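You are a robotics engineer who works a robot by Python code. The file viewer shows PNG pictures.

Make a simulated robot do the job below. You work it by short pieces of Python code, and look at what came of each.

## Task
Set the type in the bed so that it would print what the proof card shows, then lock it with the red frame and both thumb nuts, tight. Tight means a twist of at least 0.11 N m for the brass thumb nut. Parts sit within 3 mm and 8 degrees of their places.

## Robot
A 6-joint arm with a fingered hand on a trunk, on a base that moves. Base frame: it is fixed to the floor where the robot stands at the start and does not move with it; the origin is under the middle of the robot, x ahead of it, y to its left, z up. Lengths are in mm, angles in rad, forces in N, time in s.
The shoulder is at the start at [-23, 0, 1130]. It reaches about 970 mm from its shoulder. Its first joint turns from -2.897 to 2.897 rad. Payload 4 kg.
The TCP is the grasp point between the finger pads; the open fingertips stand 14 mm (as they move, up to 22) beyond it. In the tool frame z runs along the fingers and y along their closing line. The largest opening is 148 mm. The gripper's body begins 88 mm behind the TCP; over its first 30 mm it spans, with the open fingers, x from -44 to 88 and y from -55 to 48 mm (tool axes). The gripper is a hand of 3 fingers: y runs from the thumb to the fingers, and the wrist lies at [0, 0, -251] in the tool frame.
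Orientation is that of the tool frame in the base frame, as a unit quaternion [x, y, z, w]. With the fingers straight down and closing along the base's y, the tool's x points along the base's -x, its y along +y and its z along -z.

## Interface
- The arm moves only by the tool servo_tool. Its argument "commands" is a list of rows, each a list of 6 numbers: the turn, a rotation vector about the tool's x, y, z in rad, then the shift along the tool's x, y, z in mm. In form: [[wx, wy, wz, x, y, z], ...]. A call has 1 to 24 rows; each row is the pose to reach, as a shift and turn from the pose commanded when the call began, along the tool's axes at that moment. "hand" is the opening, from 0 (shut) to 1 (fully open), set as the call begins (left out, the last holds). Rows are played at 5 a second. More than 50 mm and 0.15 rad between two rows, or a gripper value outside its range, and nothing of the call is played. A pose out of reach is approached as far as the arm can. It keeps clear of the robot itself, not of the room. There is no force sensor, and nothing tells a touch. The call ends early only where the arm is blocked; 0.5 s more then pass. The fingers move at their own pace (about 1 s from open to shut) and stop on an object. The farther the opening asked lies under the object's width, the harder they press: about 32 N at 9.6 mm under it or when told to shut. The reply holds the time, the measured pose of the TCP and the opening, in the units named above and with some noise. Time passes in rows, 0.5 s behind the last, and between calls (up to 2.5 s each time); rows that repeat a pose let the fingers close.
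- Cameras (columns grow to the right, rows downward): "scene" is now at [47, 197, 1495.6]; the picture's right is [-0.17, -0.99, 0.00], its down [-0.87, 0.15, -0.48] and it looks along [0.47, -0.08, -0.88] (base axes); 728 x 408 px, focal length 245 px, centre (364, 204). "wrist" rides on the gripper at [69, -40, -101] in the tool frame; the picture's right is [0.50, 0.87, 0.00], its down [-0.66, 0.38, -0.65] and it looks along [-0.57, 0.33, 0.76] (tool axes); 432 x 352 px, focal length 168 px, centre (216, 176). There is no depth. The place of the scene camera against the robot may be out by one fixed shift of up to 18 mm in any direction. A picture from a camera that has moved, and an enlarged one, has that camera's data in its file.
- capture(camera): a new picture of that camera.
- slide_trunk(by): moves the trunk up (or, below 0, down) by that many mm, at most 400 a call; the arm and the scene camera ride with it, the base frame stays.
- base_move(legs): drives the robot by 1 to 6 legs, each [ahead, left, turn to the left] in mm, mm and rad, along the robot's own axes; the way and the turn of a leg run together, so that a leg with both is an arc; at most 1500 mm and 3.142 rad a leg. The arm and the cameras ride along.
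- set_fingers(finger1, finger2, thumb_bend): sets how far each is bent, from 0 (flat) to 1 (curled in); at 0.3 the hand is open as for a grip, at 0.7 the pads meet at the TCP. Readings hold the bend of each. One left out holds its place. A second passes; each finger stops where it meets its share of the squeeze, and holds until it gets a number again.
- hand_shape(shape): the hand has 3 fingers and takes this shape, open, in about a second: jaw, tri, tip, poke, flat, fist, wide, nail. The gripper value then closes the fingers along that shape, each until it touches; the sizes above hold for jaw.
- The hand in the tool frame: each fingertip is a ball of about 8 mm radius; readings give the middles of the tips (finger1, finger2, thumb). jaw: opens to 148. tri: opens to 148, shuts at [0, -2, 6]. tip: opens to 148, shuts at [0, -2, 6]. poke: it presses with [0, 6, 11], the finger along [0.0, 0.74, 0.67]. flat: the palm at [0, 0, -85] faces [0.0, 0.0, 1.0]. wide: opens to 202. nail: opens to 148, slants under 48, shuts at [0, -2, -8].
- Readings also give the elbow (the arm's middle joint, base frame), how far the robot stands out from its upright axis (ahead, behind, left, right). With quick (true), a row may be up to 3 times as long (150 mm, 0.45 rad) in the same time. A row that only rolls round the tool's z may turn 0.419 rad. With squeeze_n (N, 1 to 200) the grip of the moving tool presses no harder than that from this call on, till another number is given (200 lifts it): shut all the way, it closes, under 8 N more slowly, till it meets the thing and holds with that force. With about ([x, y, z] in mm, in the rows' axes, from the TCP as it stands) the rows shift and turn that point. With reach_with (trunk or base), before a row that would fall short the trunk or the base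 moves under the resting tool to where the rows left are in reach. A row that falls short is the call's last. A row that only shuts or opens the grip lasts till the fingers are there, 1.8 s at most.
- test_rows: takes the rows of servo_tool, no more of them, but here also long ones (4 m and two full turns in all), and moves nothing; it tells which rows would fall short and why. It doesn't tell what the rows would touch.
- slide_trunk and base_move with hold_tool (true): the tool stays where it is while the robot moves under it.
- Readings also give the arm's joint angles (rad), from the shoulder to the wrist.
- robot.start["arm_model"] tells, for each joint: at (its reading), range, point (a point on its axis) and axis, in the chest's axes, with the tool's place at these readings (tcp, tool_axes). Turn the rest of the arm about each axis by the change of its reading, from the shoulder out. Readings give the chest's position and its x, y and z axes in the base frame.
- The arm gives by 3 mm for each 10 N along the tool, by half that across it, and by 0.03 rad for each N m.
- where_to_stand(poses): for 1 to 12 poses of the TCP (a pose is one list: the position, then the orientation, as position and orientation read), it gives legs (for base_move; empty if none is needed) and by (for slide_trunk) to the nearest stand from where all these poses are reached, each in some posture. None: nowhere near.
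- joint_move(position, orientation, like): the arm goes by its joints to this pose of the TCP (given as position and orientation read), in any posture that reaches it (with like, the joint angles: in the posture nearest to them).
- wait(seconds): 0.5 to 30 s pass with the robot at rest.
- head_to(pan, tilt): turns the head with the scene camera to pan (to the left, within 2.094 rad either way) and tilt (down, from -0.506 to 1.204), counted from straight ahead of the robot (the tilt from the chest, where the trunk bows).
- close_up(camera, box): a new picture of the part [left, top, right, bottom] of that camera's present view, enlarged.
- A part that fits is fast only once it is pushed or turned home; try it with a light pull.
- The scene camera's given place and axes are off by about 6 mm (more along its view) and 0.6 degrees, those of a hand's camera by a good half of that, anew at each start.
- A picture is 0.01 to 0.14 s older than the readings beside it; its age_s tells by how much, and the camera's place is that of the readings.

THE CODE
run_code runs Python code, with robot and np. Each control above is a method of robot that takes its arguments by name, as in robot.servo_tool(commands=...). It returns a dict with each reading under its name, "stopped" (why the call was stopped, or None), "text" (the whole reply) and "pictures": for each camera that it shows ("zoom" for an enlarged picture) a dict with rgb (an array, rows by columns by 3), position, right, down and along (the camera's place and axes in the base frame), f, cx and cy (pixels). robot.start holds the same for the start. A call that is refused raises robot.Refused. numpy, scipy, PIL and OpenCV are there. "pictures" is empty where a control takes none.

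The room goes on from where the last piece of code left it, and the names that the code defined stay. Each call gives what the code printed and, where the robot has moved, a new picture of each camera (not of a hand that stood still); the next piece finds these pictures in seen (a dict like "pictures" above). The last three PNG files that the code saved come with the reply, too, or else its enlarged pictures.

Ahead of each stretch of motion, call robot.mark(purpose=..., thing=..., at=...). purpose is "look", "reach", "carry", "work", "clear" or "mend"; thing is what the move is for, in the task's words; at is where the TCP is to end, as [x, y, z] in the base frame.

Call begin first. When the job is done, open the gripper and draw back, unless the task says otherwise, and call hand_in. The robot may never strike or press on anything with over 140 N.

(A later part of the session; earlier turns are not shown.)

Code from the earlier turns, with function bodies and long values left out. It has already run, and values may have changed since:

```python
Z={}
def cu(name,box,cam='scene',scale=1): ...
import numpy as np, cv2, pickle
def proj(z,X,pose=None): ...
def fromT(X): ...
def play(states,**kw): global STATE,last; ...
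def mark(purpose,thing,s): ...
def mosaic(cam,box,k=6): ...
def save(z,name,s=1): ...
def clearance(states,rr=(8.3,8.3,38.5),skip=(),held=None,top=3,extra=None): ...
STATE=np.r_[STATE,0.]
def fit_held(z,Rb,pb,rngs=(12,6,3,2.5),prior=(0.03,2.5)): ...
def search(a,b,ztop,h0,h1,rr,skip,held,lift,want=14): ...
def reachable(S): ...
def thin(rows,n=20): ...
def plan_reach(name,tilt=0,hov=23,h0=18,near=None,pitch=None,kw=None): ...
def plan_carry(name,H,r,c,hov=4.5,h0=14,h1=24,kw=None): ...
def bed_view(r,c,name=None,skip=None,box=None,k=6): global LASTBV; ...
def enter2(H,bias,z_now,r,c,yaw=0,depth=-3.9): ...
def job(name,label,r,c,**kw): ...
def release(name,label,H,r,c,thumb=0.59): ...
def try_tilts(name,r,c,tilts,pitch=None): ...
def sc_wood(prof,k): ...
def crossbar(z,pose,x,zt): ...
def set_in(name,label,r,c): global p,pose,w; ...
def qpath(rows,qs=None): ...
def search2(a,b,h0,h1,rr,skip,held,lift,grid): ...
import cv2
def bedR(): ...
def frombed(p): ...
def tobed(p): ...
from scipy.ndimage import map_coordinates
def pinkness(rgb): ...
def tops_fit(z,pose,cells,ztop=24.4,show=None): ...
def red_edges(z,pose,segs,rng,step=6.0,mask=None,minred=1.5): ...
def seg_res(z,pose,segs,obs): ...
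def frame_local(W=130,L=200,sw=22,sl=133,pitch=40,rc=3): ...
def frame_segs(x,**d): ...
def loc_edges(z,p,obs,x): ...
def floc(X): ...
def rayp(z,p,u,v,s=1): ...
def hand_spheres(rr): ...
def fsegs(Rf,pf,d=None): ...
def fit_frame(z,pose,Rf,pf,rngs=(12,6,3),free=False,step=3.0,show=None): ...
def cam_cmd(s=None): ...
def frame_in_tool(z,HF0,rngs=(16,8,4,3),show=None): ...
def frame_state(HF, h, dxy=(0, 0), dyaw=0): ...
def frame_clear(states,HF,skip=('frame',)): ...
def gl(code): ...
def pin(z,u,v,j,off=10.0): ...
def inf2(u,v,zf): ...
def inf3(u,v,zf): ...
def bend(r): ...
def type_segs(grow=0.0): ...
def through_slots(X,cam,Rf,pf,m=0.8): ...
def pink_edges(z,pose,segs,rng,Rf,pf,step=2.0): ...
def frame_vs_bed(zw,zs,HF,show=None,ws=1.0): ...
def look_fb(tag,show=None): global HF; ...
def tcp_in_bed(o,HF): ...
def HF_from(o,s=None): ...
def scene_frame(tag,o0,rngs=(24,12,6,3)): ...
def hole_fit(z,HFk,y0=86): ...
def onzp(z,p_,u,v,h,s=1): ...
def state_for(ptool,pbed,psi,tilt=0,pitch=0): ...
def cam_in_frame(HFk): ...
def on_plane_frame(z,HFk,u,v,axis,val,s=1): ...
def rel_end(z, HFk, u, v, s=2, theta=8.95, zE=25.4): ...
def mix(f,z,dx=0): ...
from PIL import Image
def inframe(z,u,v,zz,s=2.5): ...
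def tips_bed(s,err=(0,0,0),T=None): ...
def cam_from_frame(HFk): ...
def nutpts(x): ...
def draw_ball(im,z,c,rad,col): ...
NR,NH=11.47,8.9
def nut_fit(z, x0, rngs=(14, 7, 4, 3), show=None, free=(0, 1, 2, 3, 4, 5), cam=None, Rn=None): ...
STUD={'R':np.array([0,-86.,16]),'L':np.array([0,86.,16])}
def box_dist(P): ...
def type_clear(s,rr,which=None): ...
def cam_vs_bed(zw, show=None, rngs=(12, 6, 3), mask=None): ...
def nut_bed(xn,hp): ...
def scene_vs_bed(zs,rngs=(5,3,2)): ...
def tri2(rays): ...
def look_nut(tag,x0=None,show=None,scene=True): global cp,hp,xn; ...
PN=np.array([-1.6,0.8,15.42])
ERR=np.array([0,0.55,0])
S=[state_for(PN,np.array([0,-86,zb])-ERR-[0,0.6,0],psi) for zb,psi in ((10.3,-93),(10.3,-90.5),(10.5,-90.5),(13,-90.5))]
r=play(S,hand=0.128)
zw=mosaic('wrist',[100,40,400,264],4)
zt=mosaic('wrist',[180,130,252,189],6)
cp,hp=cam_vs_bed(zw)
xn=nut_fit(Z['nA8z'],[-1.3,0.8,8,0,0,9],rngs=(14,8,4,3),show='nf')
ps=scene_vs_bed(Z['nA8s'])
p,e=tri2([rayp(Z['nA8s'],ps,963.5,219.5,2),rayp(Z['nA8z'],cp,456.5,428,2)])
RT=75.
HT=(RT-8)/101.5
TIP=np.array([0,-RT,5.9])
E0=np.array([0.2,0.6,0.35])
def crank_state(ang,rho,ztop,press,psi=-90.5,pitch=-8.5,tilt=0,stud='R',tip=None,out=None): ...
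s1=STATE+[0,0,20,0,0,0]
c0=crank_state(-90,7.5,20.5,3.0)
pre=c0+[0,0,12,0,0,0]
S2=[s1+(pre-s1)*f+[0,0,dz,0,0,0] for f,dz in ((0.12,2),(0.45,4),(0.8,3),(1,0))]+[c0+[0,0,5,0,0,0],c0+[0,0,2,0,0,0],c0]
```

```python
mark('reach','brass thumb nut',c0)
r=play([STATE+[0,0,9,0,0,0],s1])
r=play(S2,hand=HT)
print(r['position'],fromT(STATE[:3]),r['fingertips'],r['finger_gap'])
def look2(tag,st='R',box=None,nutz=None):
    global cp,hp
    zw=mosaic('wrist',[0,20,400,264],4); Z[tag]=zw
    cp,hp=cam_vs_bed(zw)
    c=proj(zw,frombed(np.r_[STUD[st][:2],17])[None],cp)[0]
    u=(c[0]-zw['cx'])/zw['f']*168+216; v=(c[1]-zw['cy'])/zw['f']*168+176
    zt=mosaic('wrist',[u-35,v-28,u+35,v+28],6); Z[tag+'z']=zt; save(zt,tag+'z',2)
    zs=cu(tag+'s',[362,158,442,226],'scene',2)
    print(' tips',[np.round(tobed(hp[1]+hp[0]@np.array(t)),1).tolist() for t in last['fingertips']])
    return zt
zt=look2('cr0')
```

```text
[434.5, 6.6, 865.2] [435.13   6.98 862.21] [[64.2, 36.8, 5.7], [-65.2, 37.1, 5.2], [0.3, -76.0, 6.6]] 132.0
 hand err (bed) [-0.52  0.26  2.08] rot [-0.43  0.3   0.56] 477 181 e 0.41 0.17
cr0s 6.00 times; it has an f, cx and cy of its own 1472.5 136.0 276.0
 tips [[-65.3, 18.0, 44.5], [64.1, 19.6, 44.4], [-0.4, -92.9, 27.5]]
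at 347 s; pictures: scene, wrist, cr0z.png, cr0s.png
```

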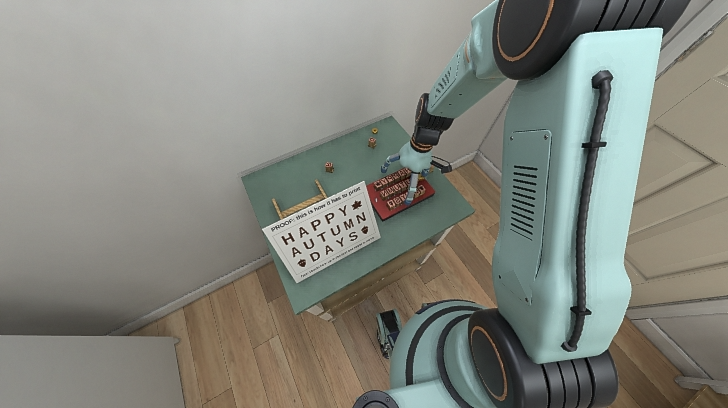

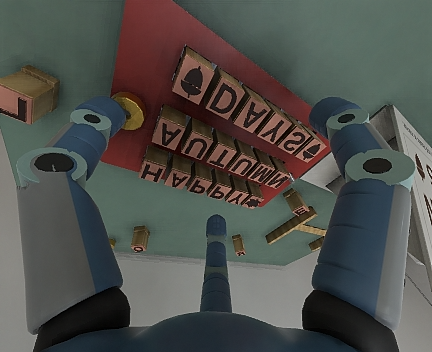

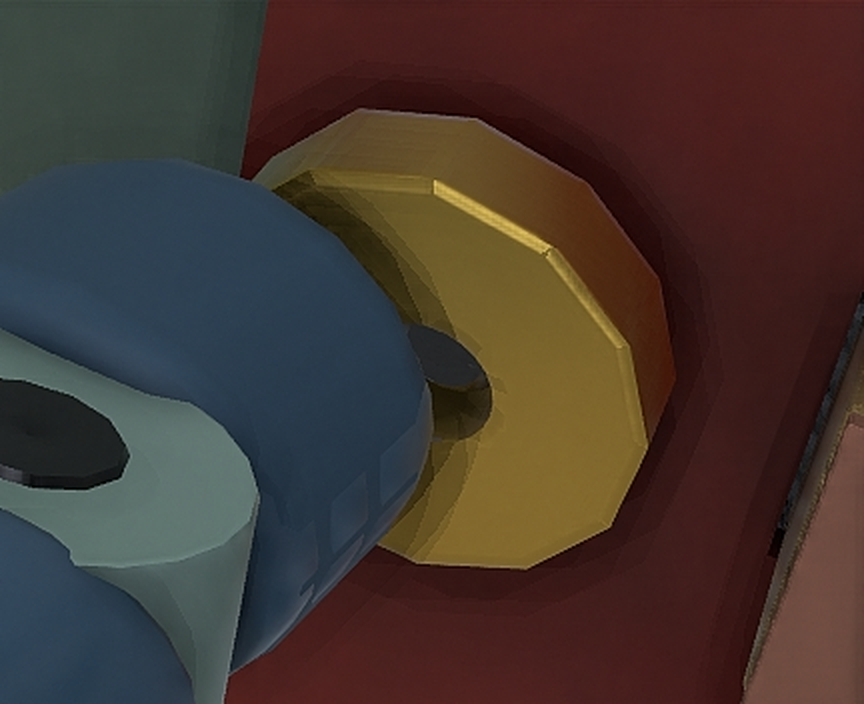

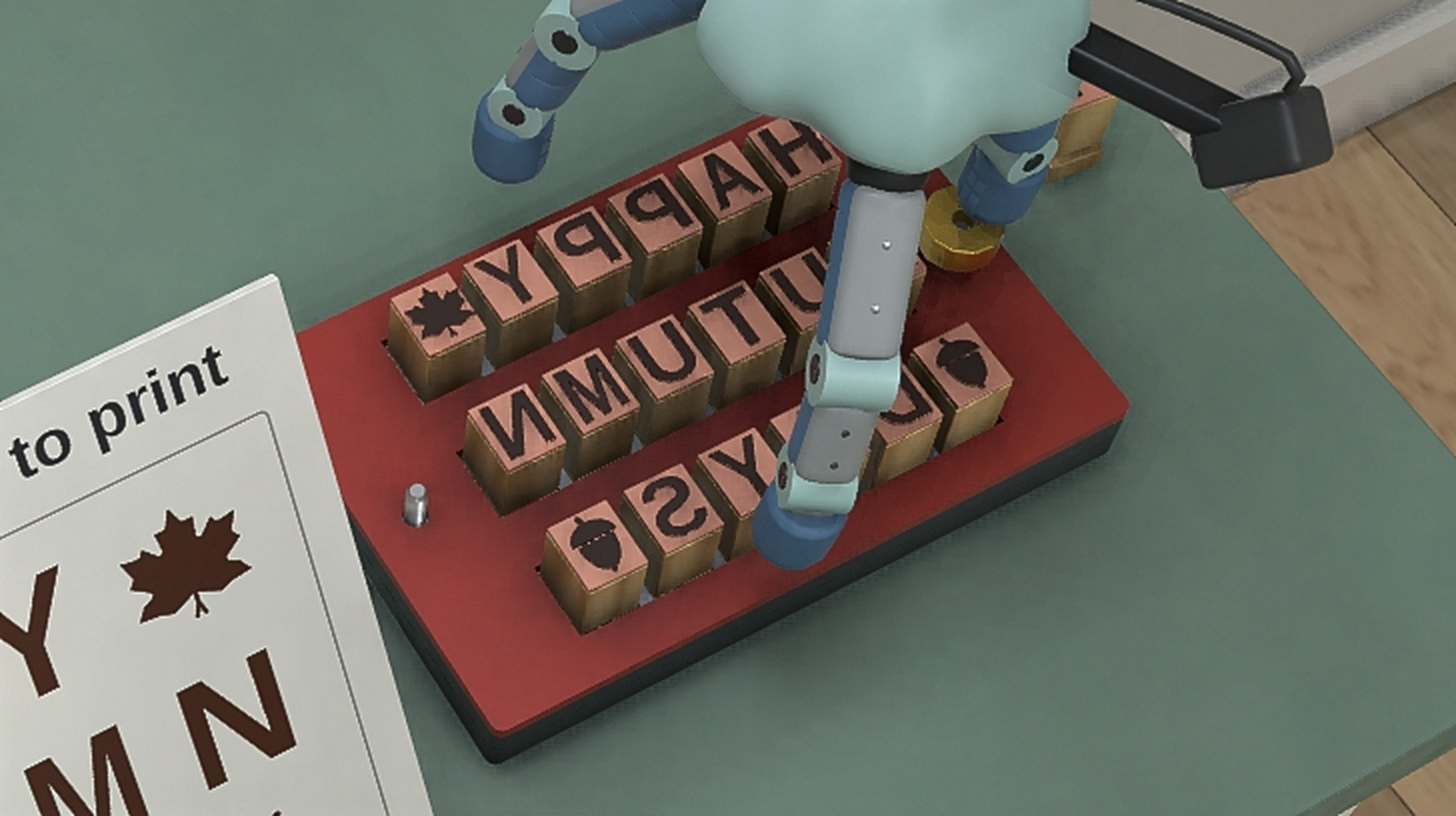

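```python
def nut_on(zt,st='R',z0=20,a0=None,show=None,free=(0,1,2,3,4,5)):
    # nut fitted in the bed frame
    cam=(bedR().T@cp[0],tobed(cp[1])); best=None
    if a0 is None:
        sc=[]
        img=cv2.GaussianBlur(zt['rgb'].astype(float),(0,0),1.2); G=np.sqrt((cv2.Sobel(img,-1,1,0)**2+cv2.Sobel(img,-1,0,1)**2).sum(2))
        for zz in np.arange(z0-4,z0+2,0.2):
            for a in np.arange(0,30,2.):
                an=np.radians(a+30*np.arange(13)); V=np.c_[STUD[st][0]+NR*np.cos(an),STUD[st][1]+NR*np.sin(an),np.full(13,zz)]
                P=np.concatenate([V[:-1]*(1-s)+V[1:]*s for s in np.linspace(0,0.9,8)]); q=proj(zt,P,cam)
                sc.append((np.minimum(map_coordinates(G,[q[:,1]-.5,q[:,0]-.5],order=1),120).mean(),zz,a))
        _,z0,a0=max(sc)
    x=nut_fit(zt,[*STUD[st][:2],z0,0,0,a0],rngs=(7,4,3),cam=cam,Rn=np.eye(3),free=(2,5))
    x2=nut_fit(zt,x,rngs=(6,4,3),cam=cam,Rn=np.eye(3),show=show,free=free)
    return x,x2
xa,xb=nut_on(zt,show='nf')
```

```text
nut [  0.   -86.    20.68   0.     0.     7.87] n 31 e 0.60
 nut [ -0.25 -85.7   21.01  -0.13  -0.     8.79] n 35 e 0.11
at 347 s; pictures: nf.png
```

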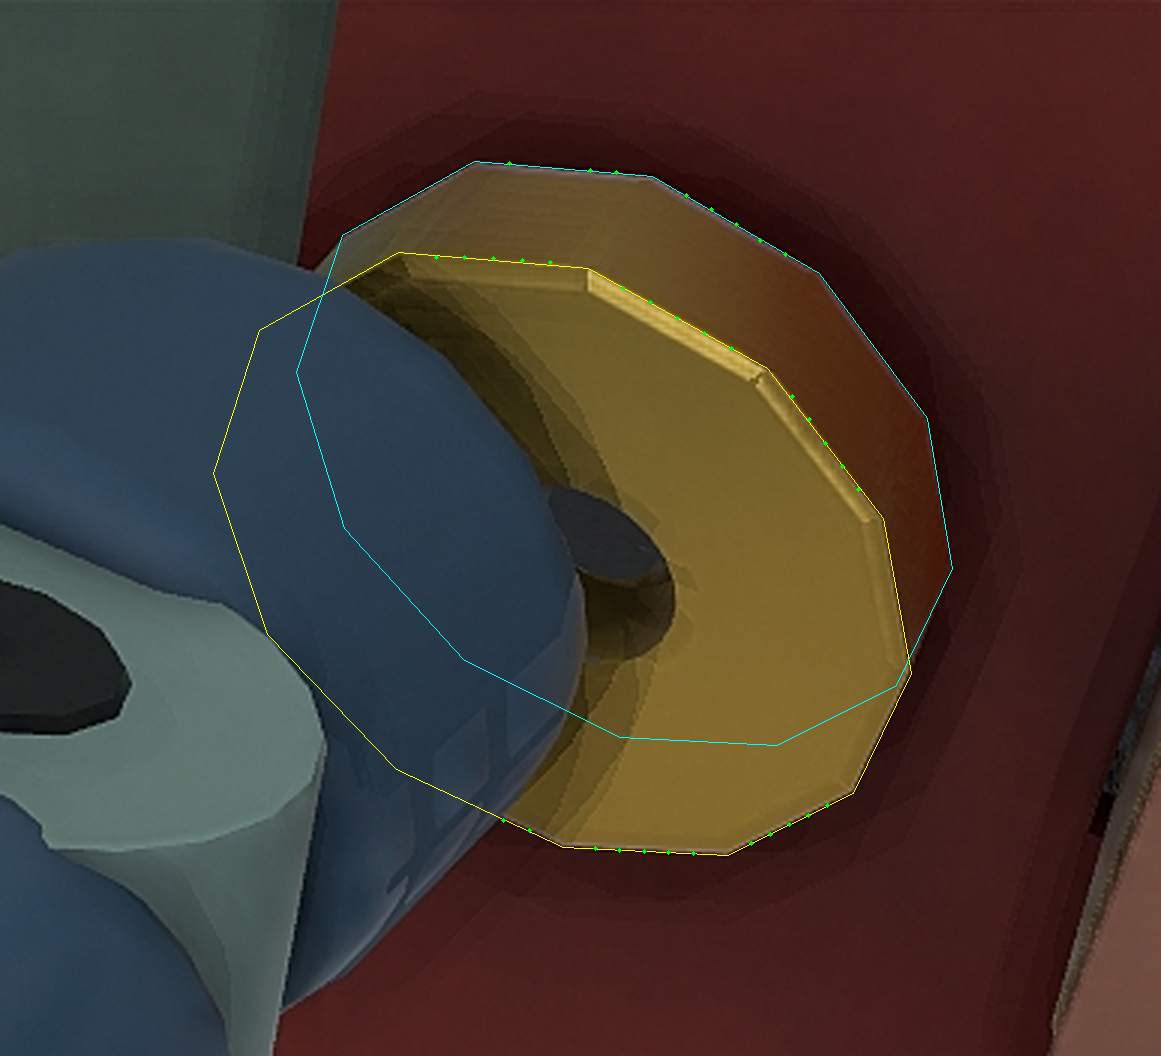

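```python
E0=np.array([0.0,0.0,0.35])
S=[crank_state(-90-45*k,7.8,20.7-0.5*k/8,3.0) for k in range(1,17)]
mark('work','brass thumb nut',S[-1])
r=play(S)
print(r['position'],fromT(STATE[:3]),r['fingertips'],r['finger_gap'])
zt=look2('cr1'); xa,xb=nut_on(zt,z0=19.5)
```

```text
[436.1, 8.6, 866.6] [435.22   7.33 861.41] [[64.2, 36.8, 5.7], [-65.2, 37.1, 5.2], [0.3, -67.9, 7.9]] 131.4
 hand err (bed) [0.99 1.71 3.13] rot [-0.88 -0.04  0.66] 483 163 e 0.45 0.18
cr1s 6.00 times; it has an f, cx and cy of its own 1472.5 136.0 276.0
 tips [[-63.7, 19.7, 44.1], [65.7, 21.5, 44.7], [1.5, -83.0, 28.1]]
 nut [  0.   -86.    20.49   0.     0.     9.92] n 25 e 0.41
 nut [ -0.02 -85.74  20.53   0.61   0.49  11.58] n 33 e 0.10
at 351 s; pictures: scene, wrist, cr1z.png, cr1s.png
```

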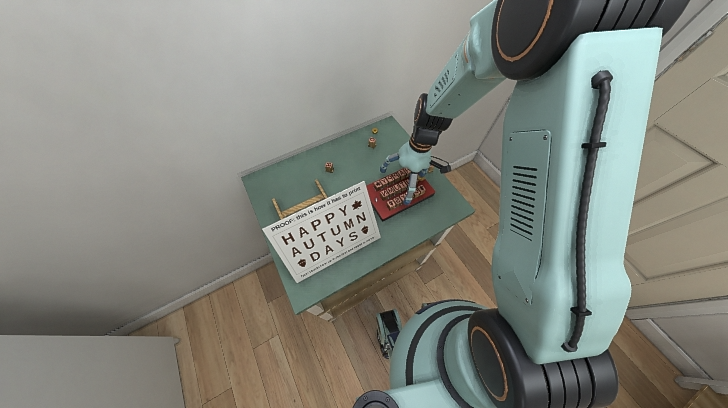

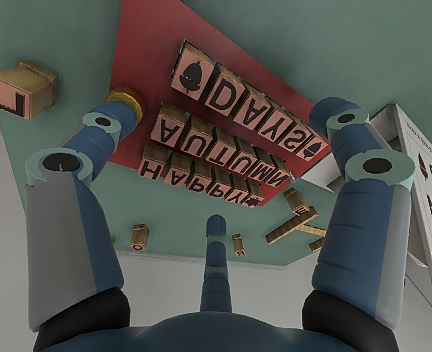

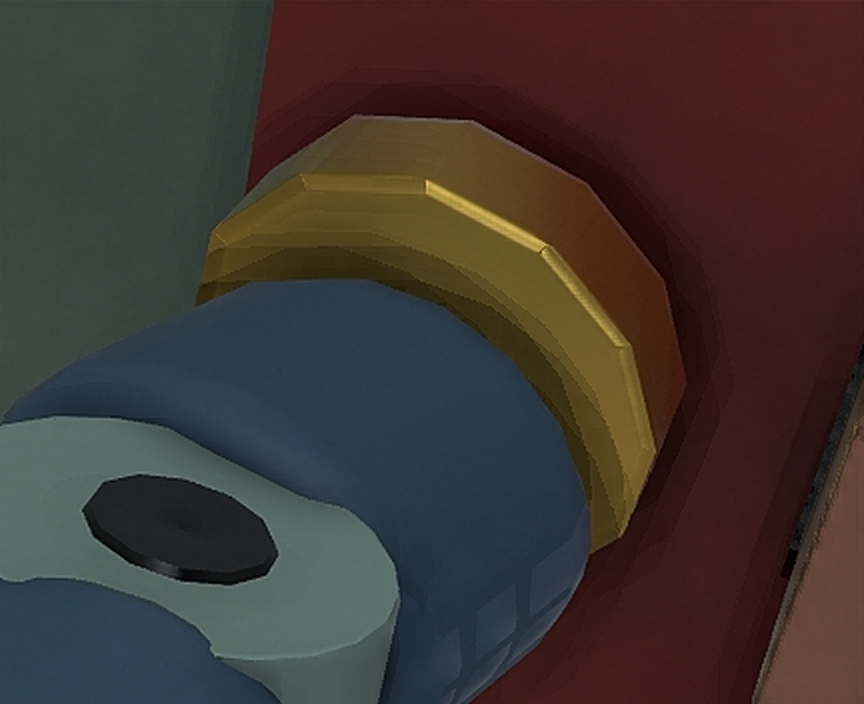

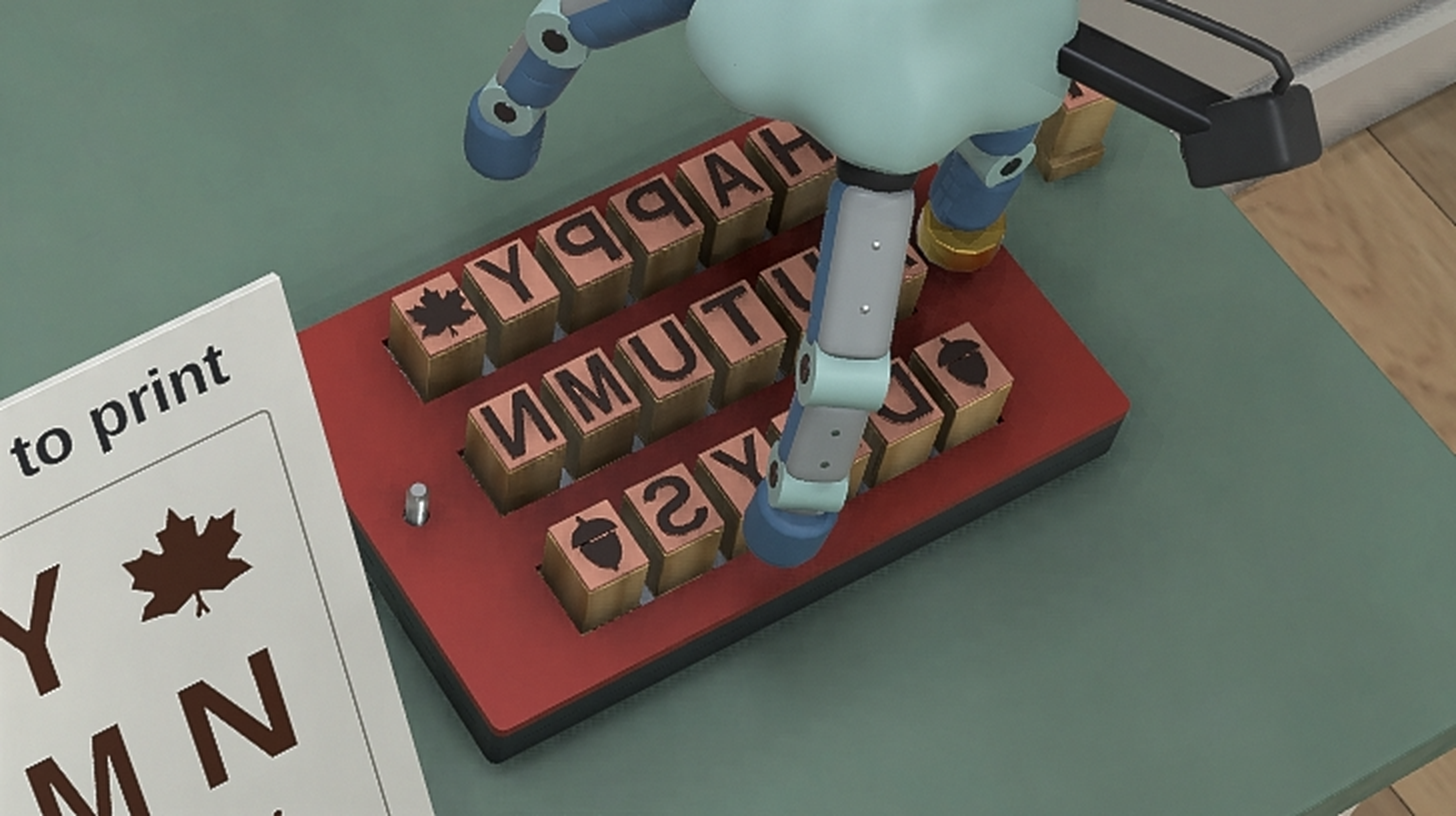

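```python
PIT=-12.5
def rim_state(az,rho,zm,st='R',psi=-90.5,pitch=PIT,tilt=0,tip=None):
    inward=np.array([0,1.]) if st=='R' else np.array([0,-1.])
    p=np.r_[STUD[st][:2]+0.7*inward+rho*np.array([np.cos(np.radians(az)),np.sin(np.radians(az))]),zm]
    return state_for(TIP if tip is None else tip,p-np.array([0.2,0.5,0.35]),psi,tilt,pitch)
def rim_cycle(ztop,st='R',rho=15.5,first=True,last=True,**kw):
    a0=90 if st=='R' else -90
    zm=max(13.4,ztop-4); zh=ztop+12
    S=[]
    if first: S+=[rim_state(a0-66,22,zh,st,**kw),rim_state(a0-66,23.5,zm+2,st,**kw)]
    S+=[rim_state(a0-64-232*k/7,rho+(0.8 if k==0 else 0),zm,st,**kw) for k in range(8)]
    if last: S+=[rim_state(a0-294,22,zm+3,st,**kw),rim_state(a0-294,20,zh,st,**kw)]
    return S
for zt_ in (20.5,16.2):
    print([np.round(type_clear(s,(RT,)*3)[0],1).tolist() for s in rim_cycle(zt_)])
S=[rim_state(-60,5,33,pitch=-10)]+rim_cycle(20.5)
print(np.round(S,1)); print(clearance(S,rr=(RT,)*3,skip=('nutA','stud-1'),top=4))
```

```text
[[21.8, 37.4, 7.0], [7.8, 30.7, 4.5], [5.8, 23.7, 4.8], [5.9, 24.4, 13.8], [6.2, 21.2, 21.5], [9.2, 15.1, 26.3], [15.5, 8.9, 26.3], [21.7, 6.0, 21.5], [24.9, 5.9, 13.9], [23.5, 5.8, 5.1], [30.4, 8.8, 5.6], [36.4, 21.8, 6.9]]
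[[17.5, 34.6, 5.9], [4.7, 29.5, 4.5], [2.7, 22.4, 4.8], [2.8, 23.1, 13.8], [3.1, 19.8, 21.5], [6.8, 13.3, 26.3], [13.7, 6.5, 26.3], [20.3, 3.0, 21.5], [23.6, 2.8, 13.9], [22.2, 2.7, 5.1], [29.1, 5.7, 5.6], [33.6, 17.5, 5.7]]
[[ 414.8 -137.9  871.1  -90.5    0.   -10. ]
 [ 432.5 -125.7  873.8  -90.5    0.   -12.5]
 [ 433.9 -125.1  859.8  -90.5    0.   -12.5]
 [ 427.  -127.4  857.8  -90.5    0.   -12.5]
 [ 427.7 -136.5  857.8  -90.5    0.   -12.5]
 [ 424.  -144.6  857.8  -90.5    0.   -12.5]
 [ 416.6 -149.3  857.8  -90.5    0.   -12.5]
 [ 407.7 -149.3  857.8  -90.5    0.   -12.5]
 [ 400.4 -144.4  857.8  -90.5    0.   -12.5]
 [ 396.9 -136.2  857.8  -90.5    0.   -12.5]
 [ 398.4 -127.5  857.8  -90.5    0.   -12.5]
 [ 392.3 -125.3  860.8  -90.5    0.   -12.5]
 [ 394.1 -126.1  873.8  -90.5    0.   -12.5]]
[(2.5, 'frame', 7, 14), (4.8, 'H', 2, 14), (5.1, 'A2', 3, 14), (5.9, 'ac1', 11, 14)]
at 351 s; pictures: none, as the robot has not moved
```

```python
mark('work','brass thumb nut',S[-1])
r=play(S,squeeze_n=32)
print(r['position'],fromT(STATE[:3]),r['fingertips'],r['finger_gap'])
zt=look2('rm1'); xa,xb=nut_on(zt,z0=19.5,show='nf')
```

```text
[412.7, 14.0, 875.4] [413.59  13.37 873.79] [[64.2, 36.8, 5.7], [-65.2, 37.1, 5.2], [0.7, -74.0, 6.0]] 132.3
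 hand err (bed) [-0.65  0.91  0.16] rot [0.01 0.19 0.18] 447 204 e 0.44 0.18
rm1s 6.00 times; it has an f, cx and cy of its own 1472.5 136.0 276.0
 tips [[-83.5, 32.1, 56.9], [45.9, 32.8, 57.0], [-19.7, -75.8, 32.4]]
numpy/_core/fromnumeric.py:3860: RuntimeWarning: Mean of empty slice.
  return _methods._mean(a, axis=axis, dtype=dtype,
numpy/_core/_methods.py:144: RuntimeWarning: invalid value encountered in scalar divide
  ret = ret.dtype.type(ret / rcount)
 nut [  0.  -86.   20.5   0.    0.   12. ] n 0 e nan
 nut [  0.  -86.   20.5   0.    0.   12. ] n 0 e nan
at 354 s; pictures: scene, wrist, rm1z.png, rm1s.png, nf.png
```

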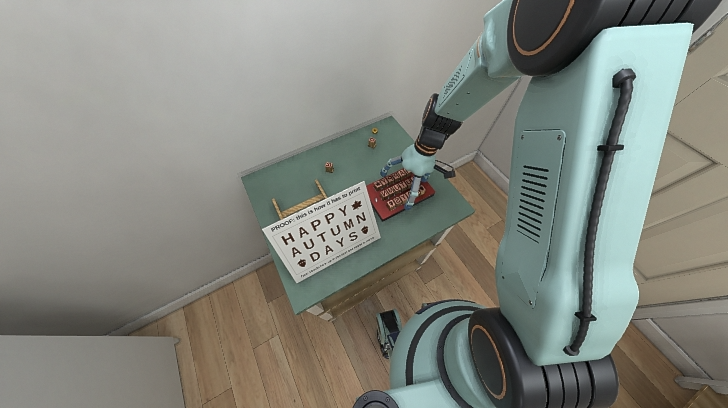

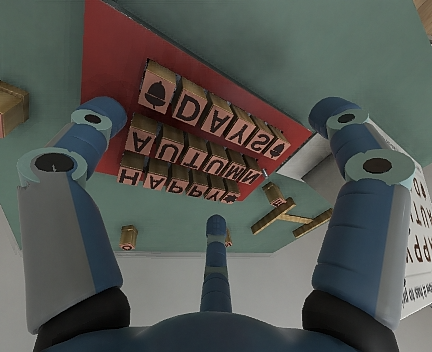

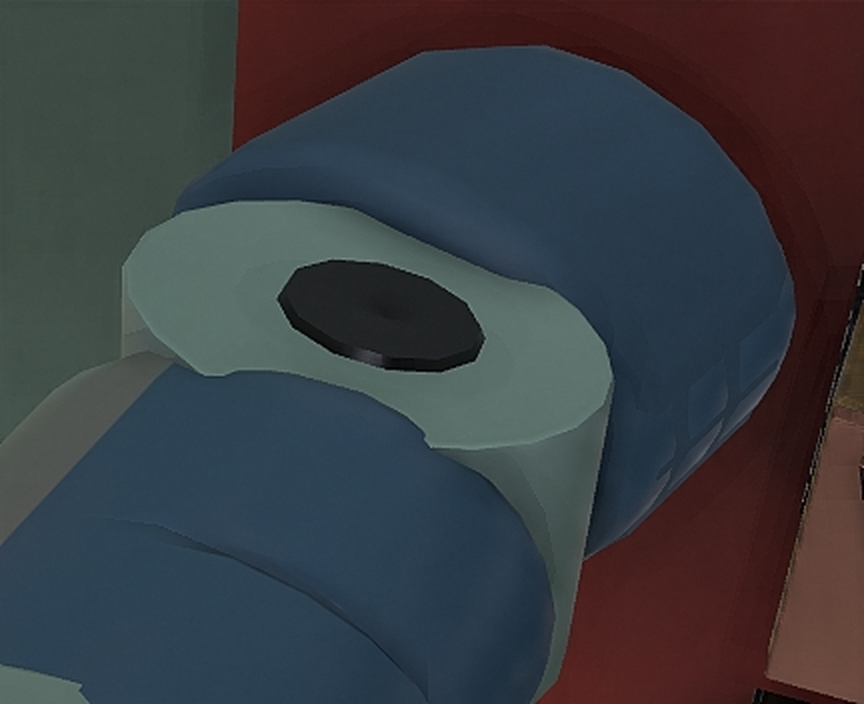

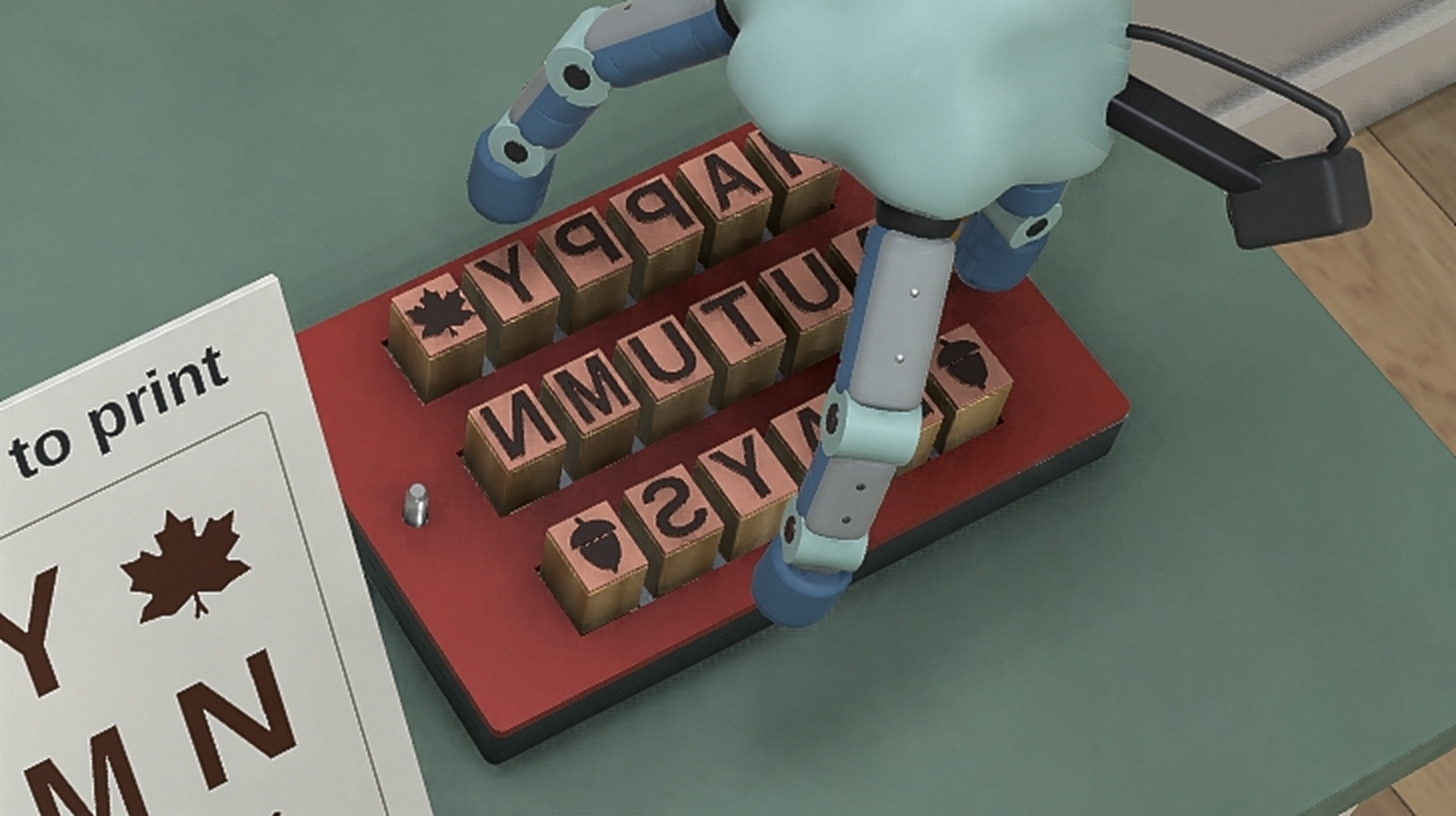

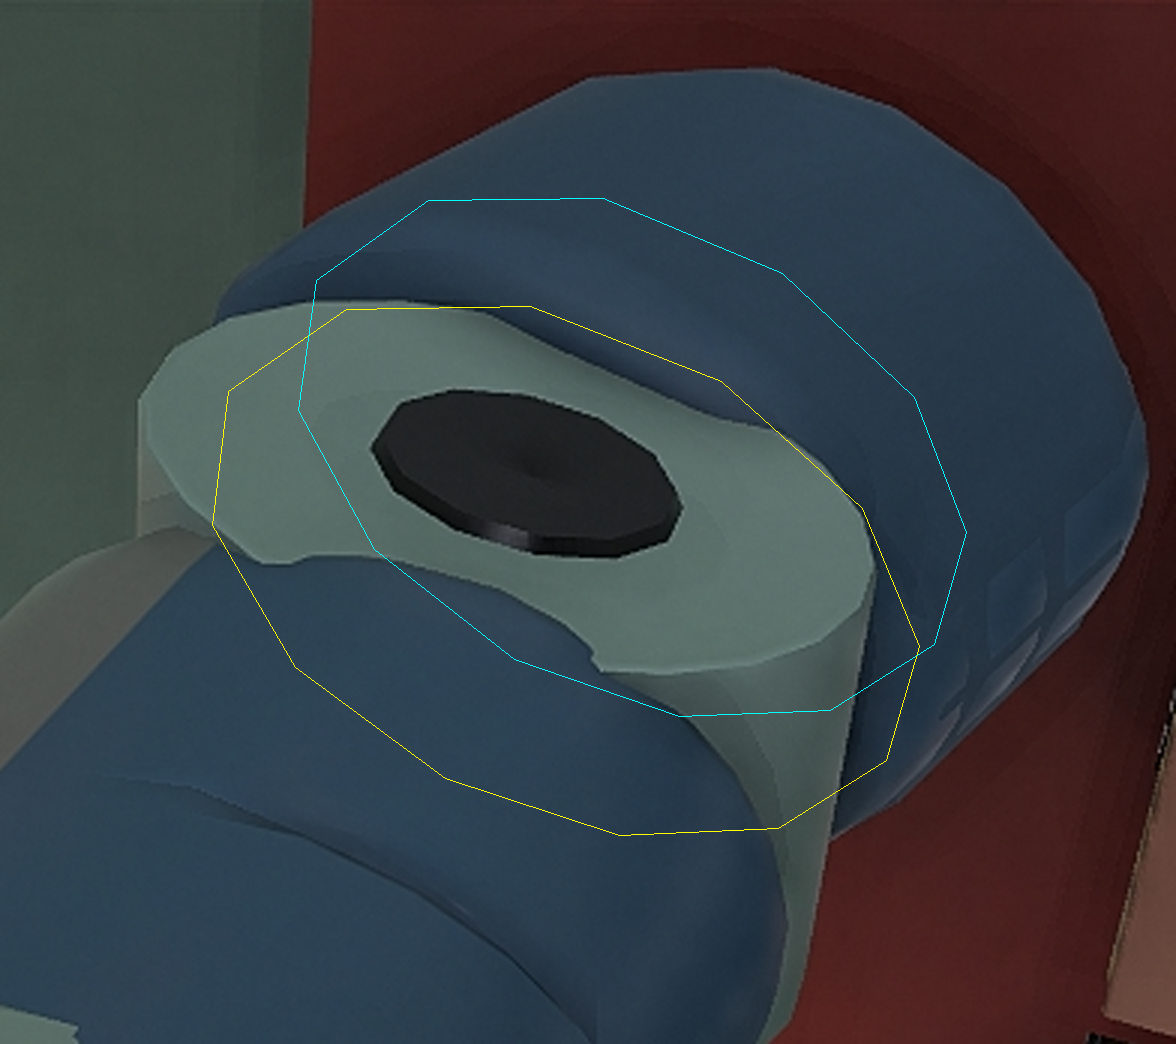

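```python
S=[rim_state(90,7,33),rim_state(24,22,32.5)]
r=play(S)
zt=look2('rm2'); xa,xb=nut_on(zt,z0=19.5,show='nf')
```

```text
hand err (bed) [-0.65  1.1   0.08] rot [0.   0.41 0.24] 469 143 e 0.44 0.17
rm2s 6.00 times; it has an f, cx and cy of its own 1472.5 136.0 276.0
 tips [[-45.1, 33.1, 57.1], [84.3, 33.8, 56.7], [19.6, -75.2, 31.8]]
 nut [  0.   -86.    20.14   0.     0.    -1.53] n 40 e 1.01
 nut [  0.06 -85.75  20.3   -0.34   0.02   2.03] n 46 e 0.09
at 355 s; pictures: scene, wrist, rm2z.png, rm2s.png, nf.png
```

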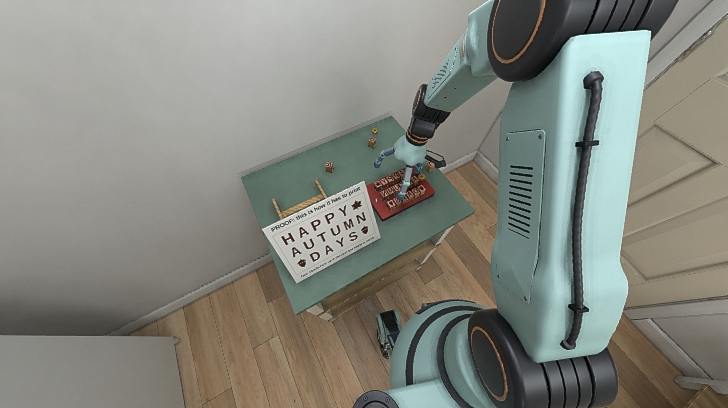

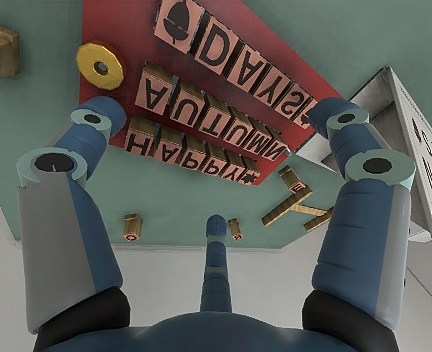

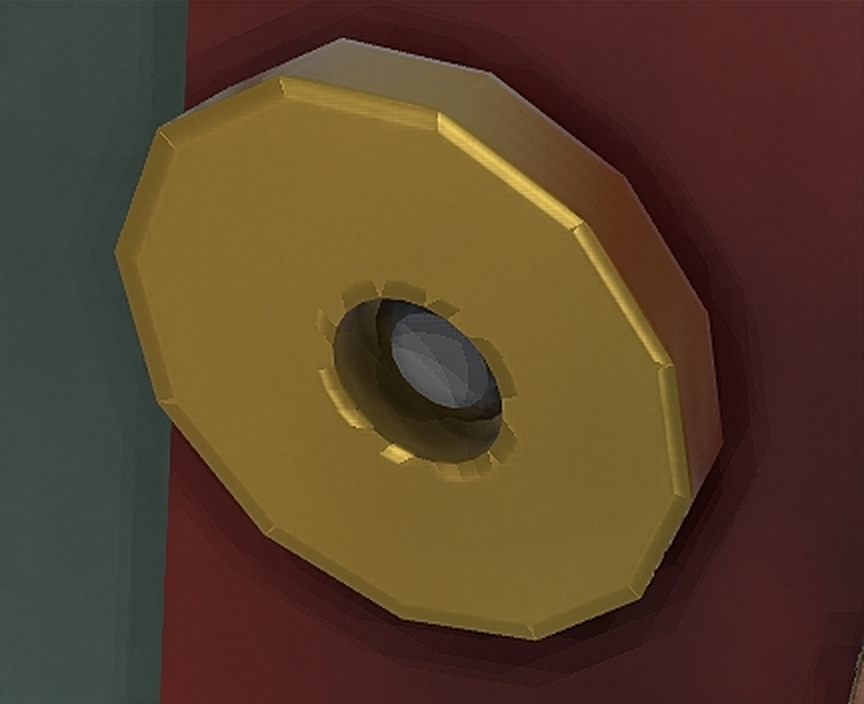

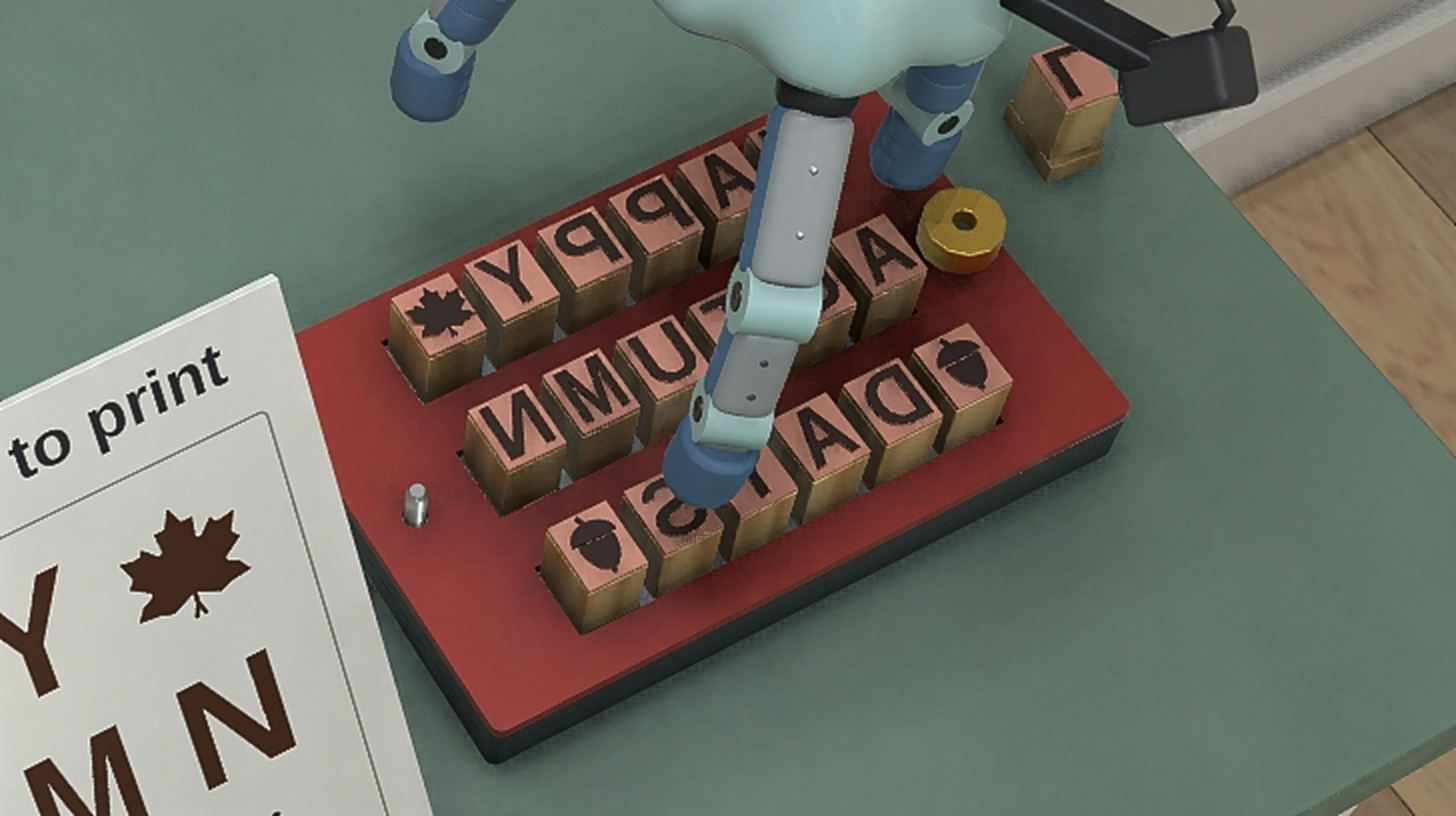

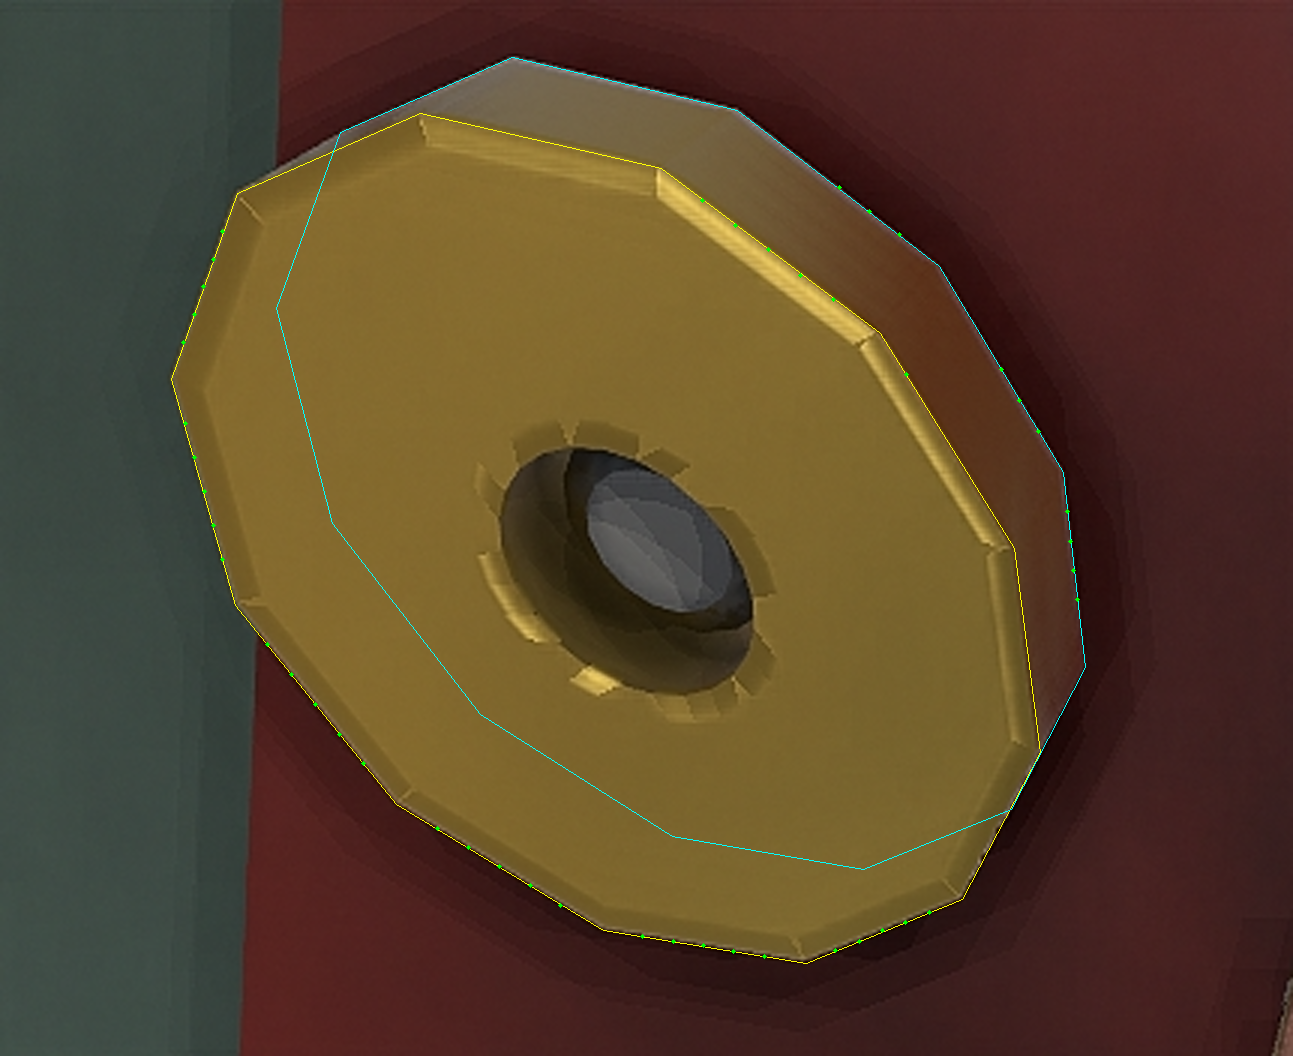

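```python
def rect_nut(zt,cam,x,half=6.5,n=390):
    g=np.linspace(half,-half,n); X,Y=np.meshgrid(g,g,indexing='ij')
    P=np.c_[X.ravel()+x[0],Y.ravel()+x[1],np.full(X.size,x[2])]
    q=proj(zt,P,cam)
    im=np.stack([map_coordinates(zt['rgb'][...,k].astype(float),[q[:,1]-.5,q[:,0]-.5],order=3).reshape(n,n) for k in range(3)],2)
    m=np.median(im[...,0]); return np.clip((im[...,0]/m-1)*300+128,0,255).astype(np.uint8)
def cam_bed_of(tag):
    global STATE
    keep=STATE.copy(); STATE=Z[tag]['state'].copy()
    try: c,h=cam_vs_bed(Z[tag])
    finally: STATE=keep
    return (bedR().T@c[0],tobed(c[1]))
ims=[]
for tag,x in (('nA5',(-0.62,-85.82,23.4)),('nA8',(-0.29,-86.15,21.03)),('cr0',(-0.25,-85.7,21.01)),('rm2',(0.06,-85.75,20.3))):
    ims.append(rect_nut(Z[tag+'z'],cam_bed_of(tag),x))
Image.fromarray(np.hstack(ims)).save('rect.png')
```

```text
hand err (bed) [-0.07  0.64  0.08] rot [0.1  0.27 0.25] 301 133 e 0.32 0.14
 hand err (bed) [0.3  0.62 0.4 ] rot [0.01 0.11 0.05] 298 152 e 0.42 0.15
 hand err (bed) [-0.52  0.26  2.08] rot [-0.43  0.3   0.56] 477 181 e 0.41 0.17
 hand err (bed) [-0.65  1.1   0.08] rot [0.   0.41 0.24] 469 143 e 0.44 0.17
at 355 s; pictures: rect.png
```

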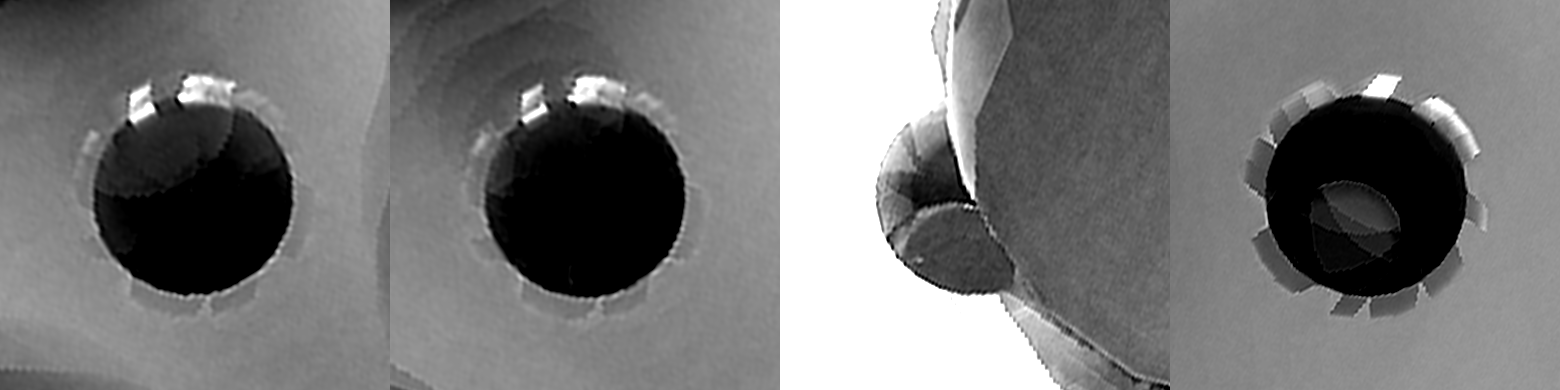

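```python
for tag,x in (('nA8',(21.0,20)),('cr0',(21.0,8.8)),('cr1',(20.5,11.6)),('rm2',(20.3,2.0))):
    cam=cam_bed_of(tag); print(tag,'cam',np.round(cam[1],1))
    if tag=='nA8':
        best=[nut_fit(Z[tag+'z'],[-0.1,-85.9,x[0],0,0,a],rngs=(7,4,3),cam=cam,Rn=np.eye(3),free=(0,1,2,5)) for a in (8,)]
        x=(21,best[0][5])
    for ax_ in ((0.05,-85.8),):
        nut_fit(Z[tag+'z'],[*ax_,x[0],0,0,x[1]],rngs=(7,4,3),cam=cam,Rn=np.eye(3),free=(2,5))
    nut_fit(Z[tag+'z'],[0,-85.8,x[0],0,0,x[1]],rngs=(7,4,3),cam=cam,Rn=np.eye(3),free=(0,1,2,5))
ims=[]
for tag in ('nA8s','cr0s','cr1s','rm2s'):
    ims.append(cv2.resize(Z[tag]['rgb'][85:145,440:510],None,fx=6,fy=6,interpolation=cv2.INTER_CUBIC))
Image.fromarray(np.hstack(ims)).save('cmp.png')
```

```text
hand err (bed) [0.3  0.62 0.4 ] rot [0.01 0.11 0.05] 298 152 e 0.42 0.15
nA8 cam [ -67.5 -126.4  123.7]
 nut [ -0.3  -86.15  20.99   0.     0.     8.59] n 57 e 0.17
 nut [  0.05 -85.8   20.33   0.     0.     9.34] n 63 e 0.48
 nut [ -0.31 -86.14  20.98   0.     0.     8.63] n 59 e 0.18
 hand err (bed) [-0.52  0.26  2.08] rot [-0.43  0.3   0.56] 477 181 e 0.41 0.17
cr0 cam [-66.2 -71.  133.4]
 nut [  0.05 -85.8   20.51   0.     0.     8.61] n 34 e 0.39
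 nut [ -0.22 -85.71  20.95   0.     0.     8.83] n 33 e 0.10
 hand err (bed) [0.99 1.71 3.13] rot [-0.88 -0.04  0.66] 483 163 e 0.45 0.18
cr1 cam [-64.9 -68.7 133.7]
 nut [  0.05 -85.8   20.32   0.     0.    11.04] n 30 e 0.12
 nut [ -0.07 -85.72  20.58   0.     0.    11.38] n 33 e 0.18
 hand err (bed) [-0.65  1.1   0.08] rot [0.   0.41 0.24] 469 143 e 0.44 0.17
rm2 cam [-46.3 -62.6 138.8]
 nut [  0.05 -85.8   20.29   0.     0.     2.09] n 50 e 0.20
 nut [  0.07 -85.77  20.29   0.     0.     2.18] n 49 e 0.10
at 355 s; pictures: cmp.png
```

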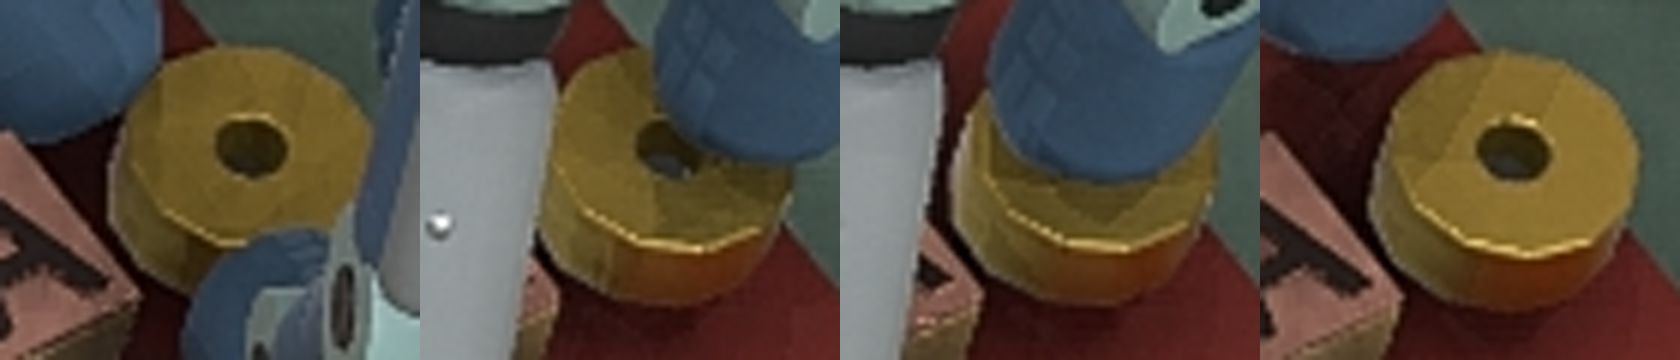

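```python
C=rim_cycle(20.3,rho=14.5)
S=C[1:6]
mark('work','brass thumb nut',S[-1])
r=play(S)
print(r['fingertips'])
zt=look2('rm3'); xa,xb=nut_on(zt,z0=20)
cam=(bedR().T@cp[0],tobed(cp[1]))
Image.fromarray(np.hstack([rect_nut(Z['rm2z'],cam_bed_of('rm2'),(0.06,-85.75,20.3)),rect_nut(zt,cam,xb)])).save('rect.png')
```

```text
[[64.2, 36.8, 5.7], [-65.2, 37.1, 5.2], [0.0, -79.1, 5.4]]
 hand err (bed) [ 0.34  1.   -0.27] rot [0.01 0.02 0.44] 458 169 e 0.43 0.16
rm3s 6.00 times; it has an f, cx and cy of its own 1472.5 136.0 276.0
 tips [[-60.3, 9.9, 40.1], [69.1, 11.1, 40.6], [4.9, -102.8, 15.3]]
 nut [  0.   -86.    19.75   0.     0.    -0.92] n 50 e 0.51
 nut [ -0.33 -85.86  20.23  -0.09   0.04   0.49] n 52 e 0.10
 hand err (bed) [-0.65  1.1   0.08] rot [0.   0.41 0.24] 469 143 e 0.44 0.17
at 356 s; pictures: scene, wrist, rm3z.png, rm3s.png, rect.png
```

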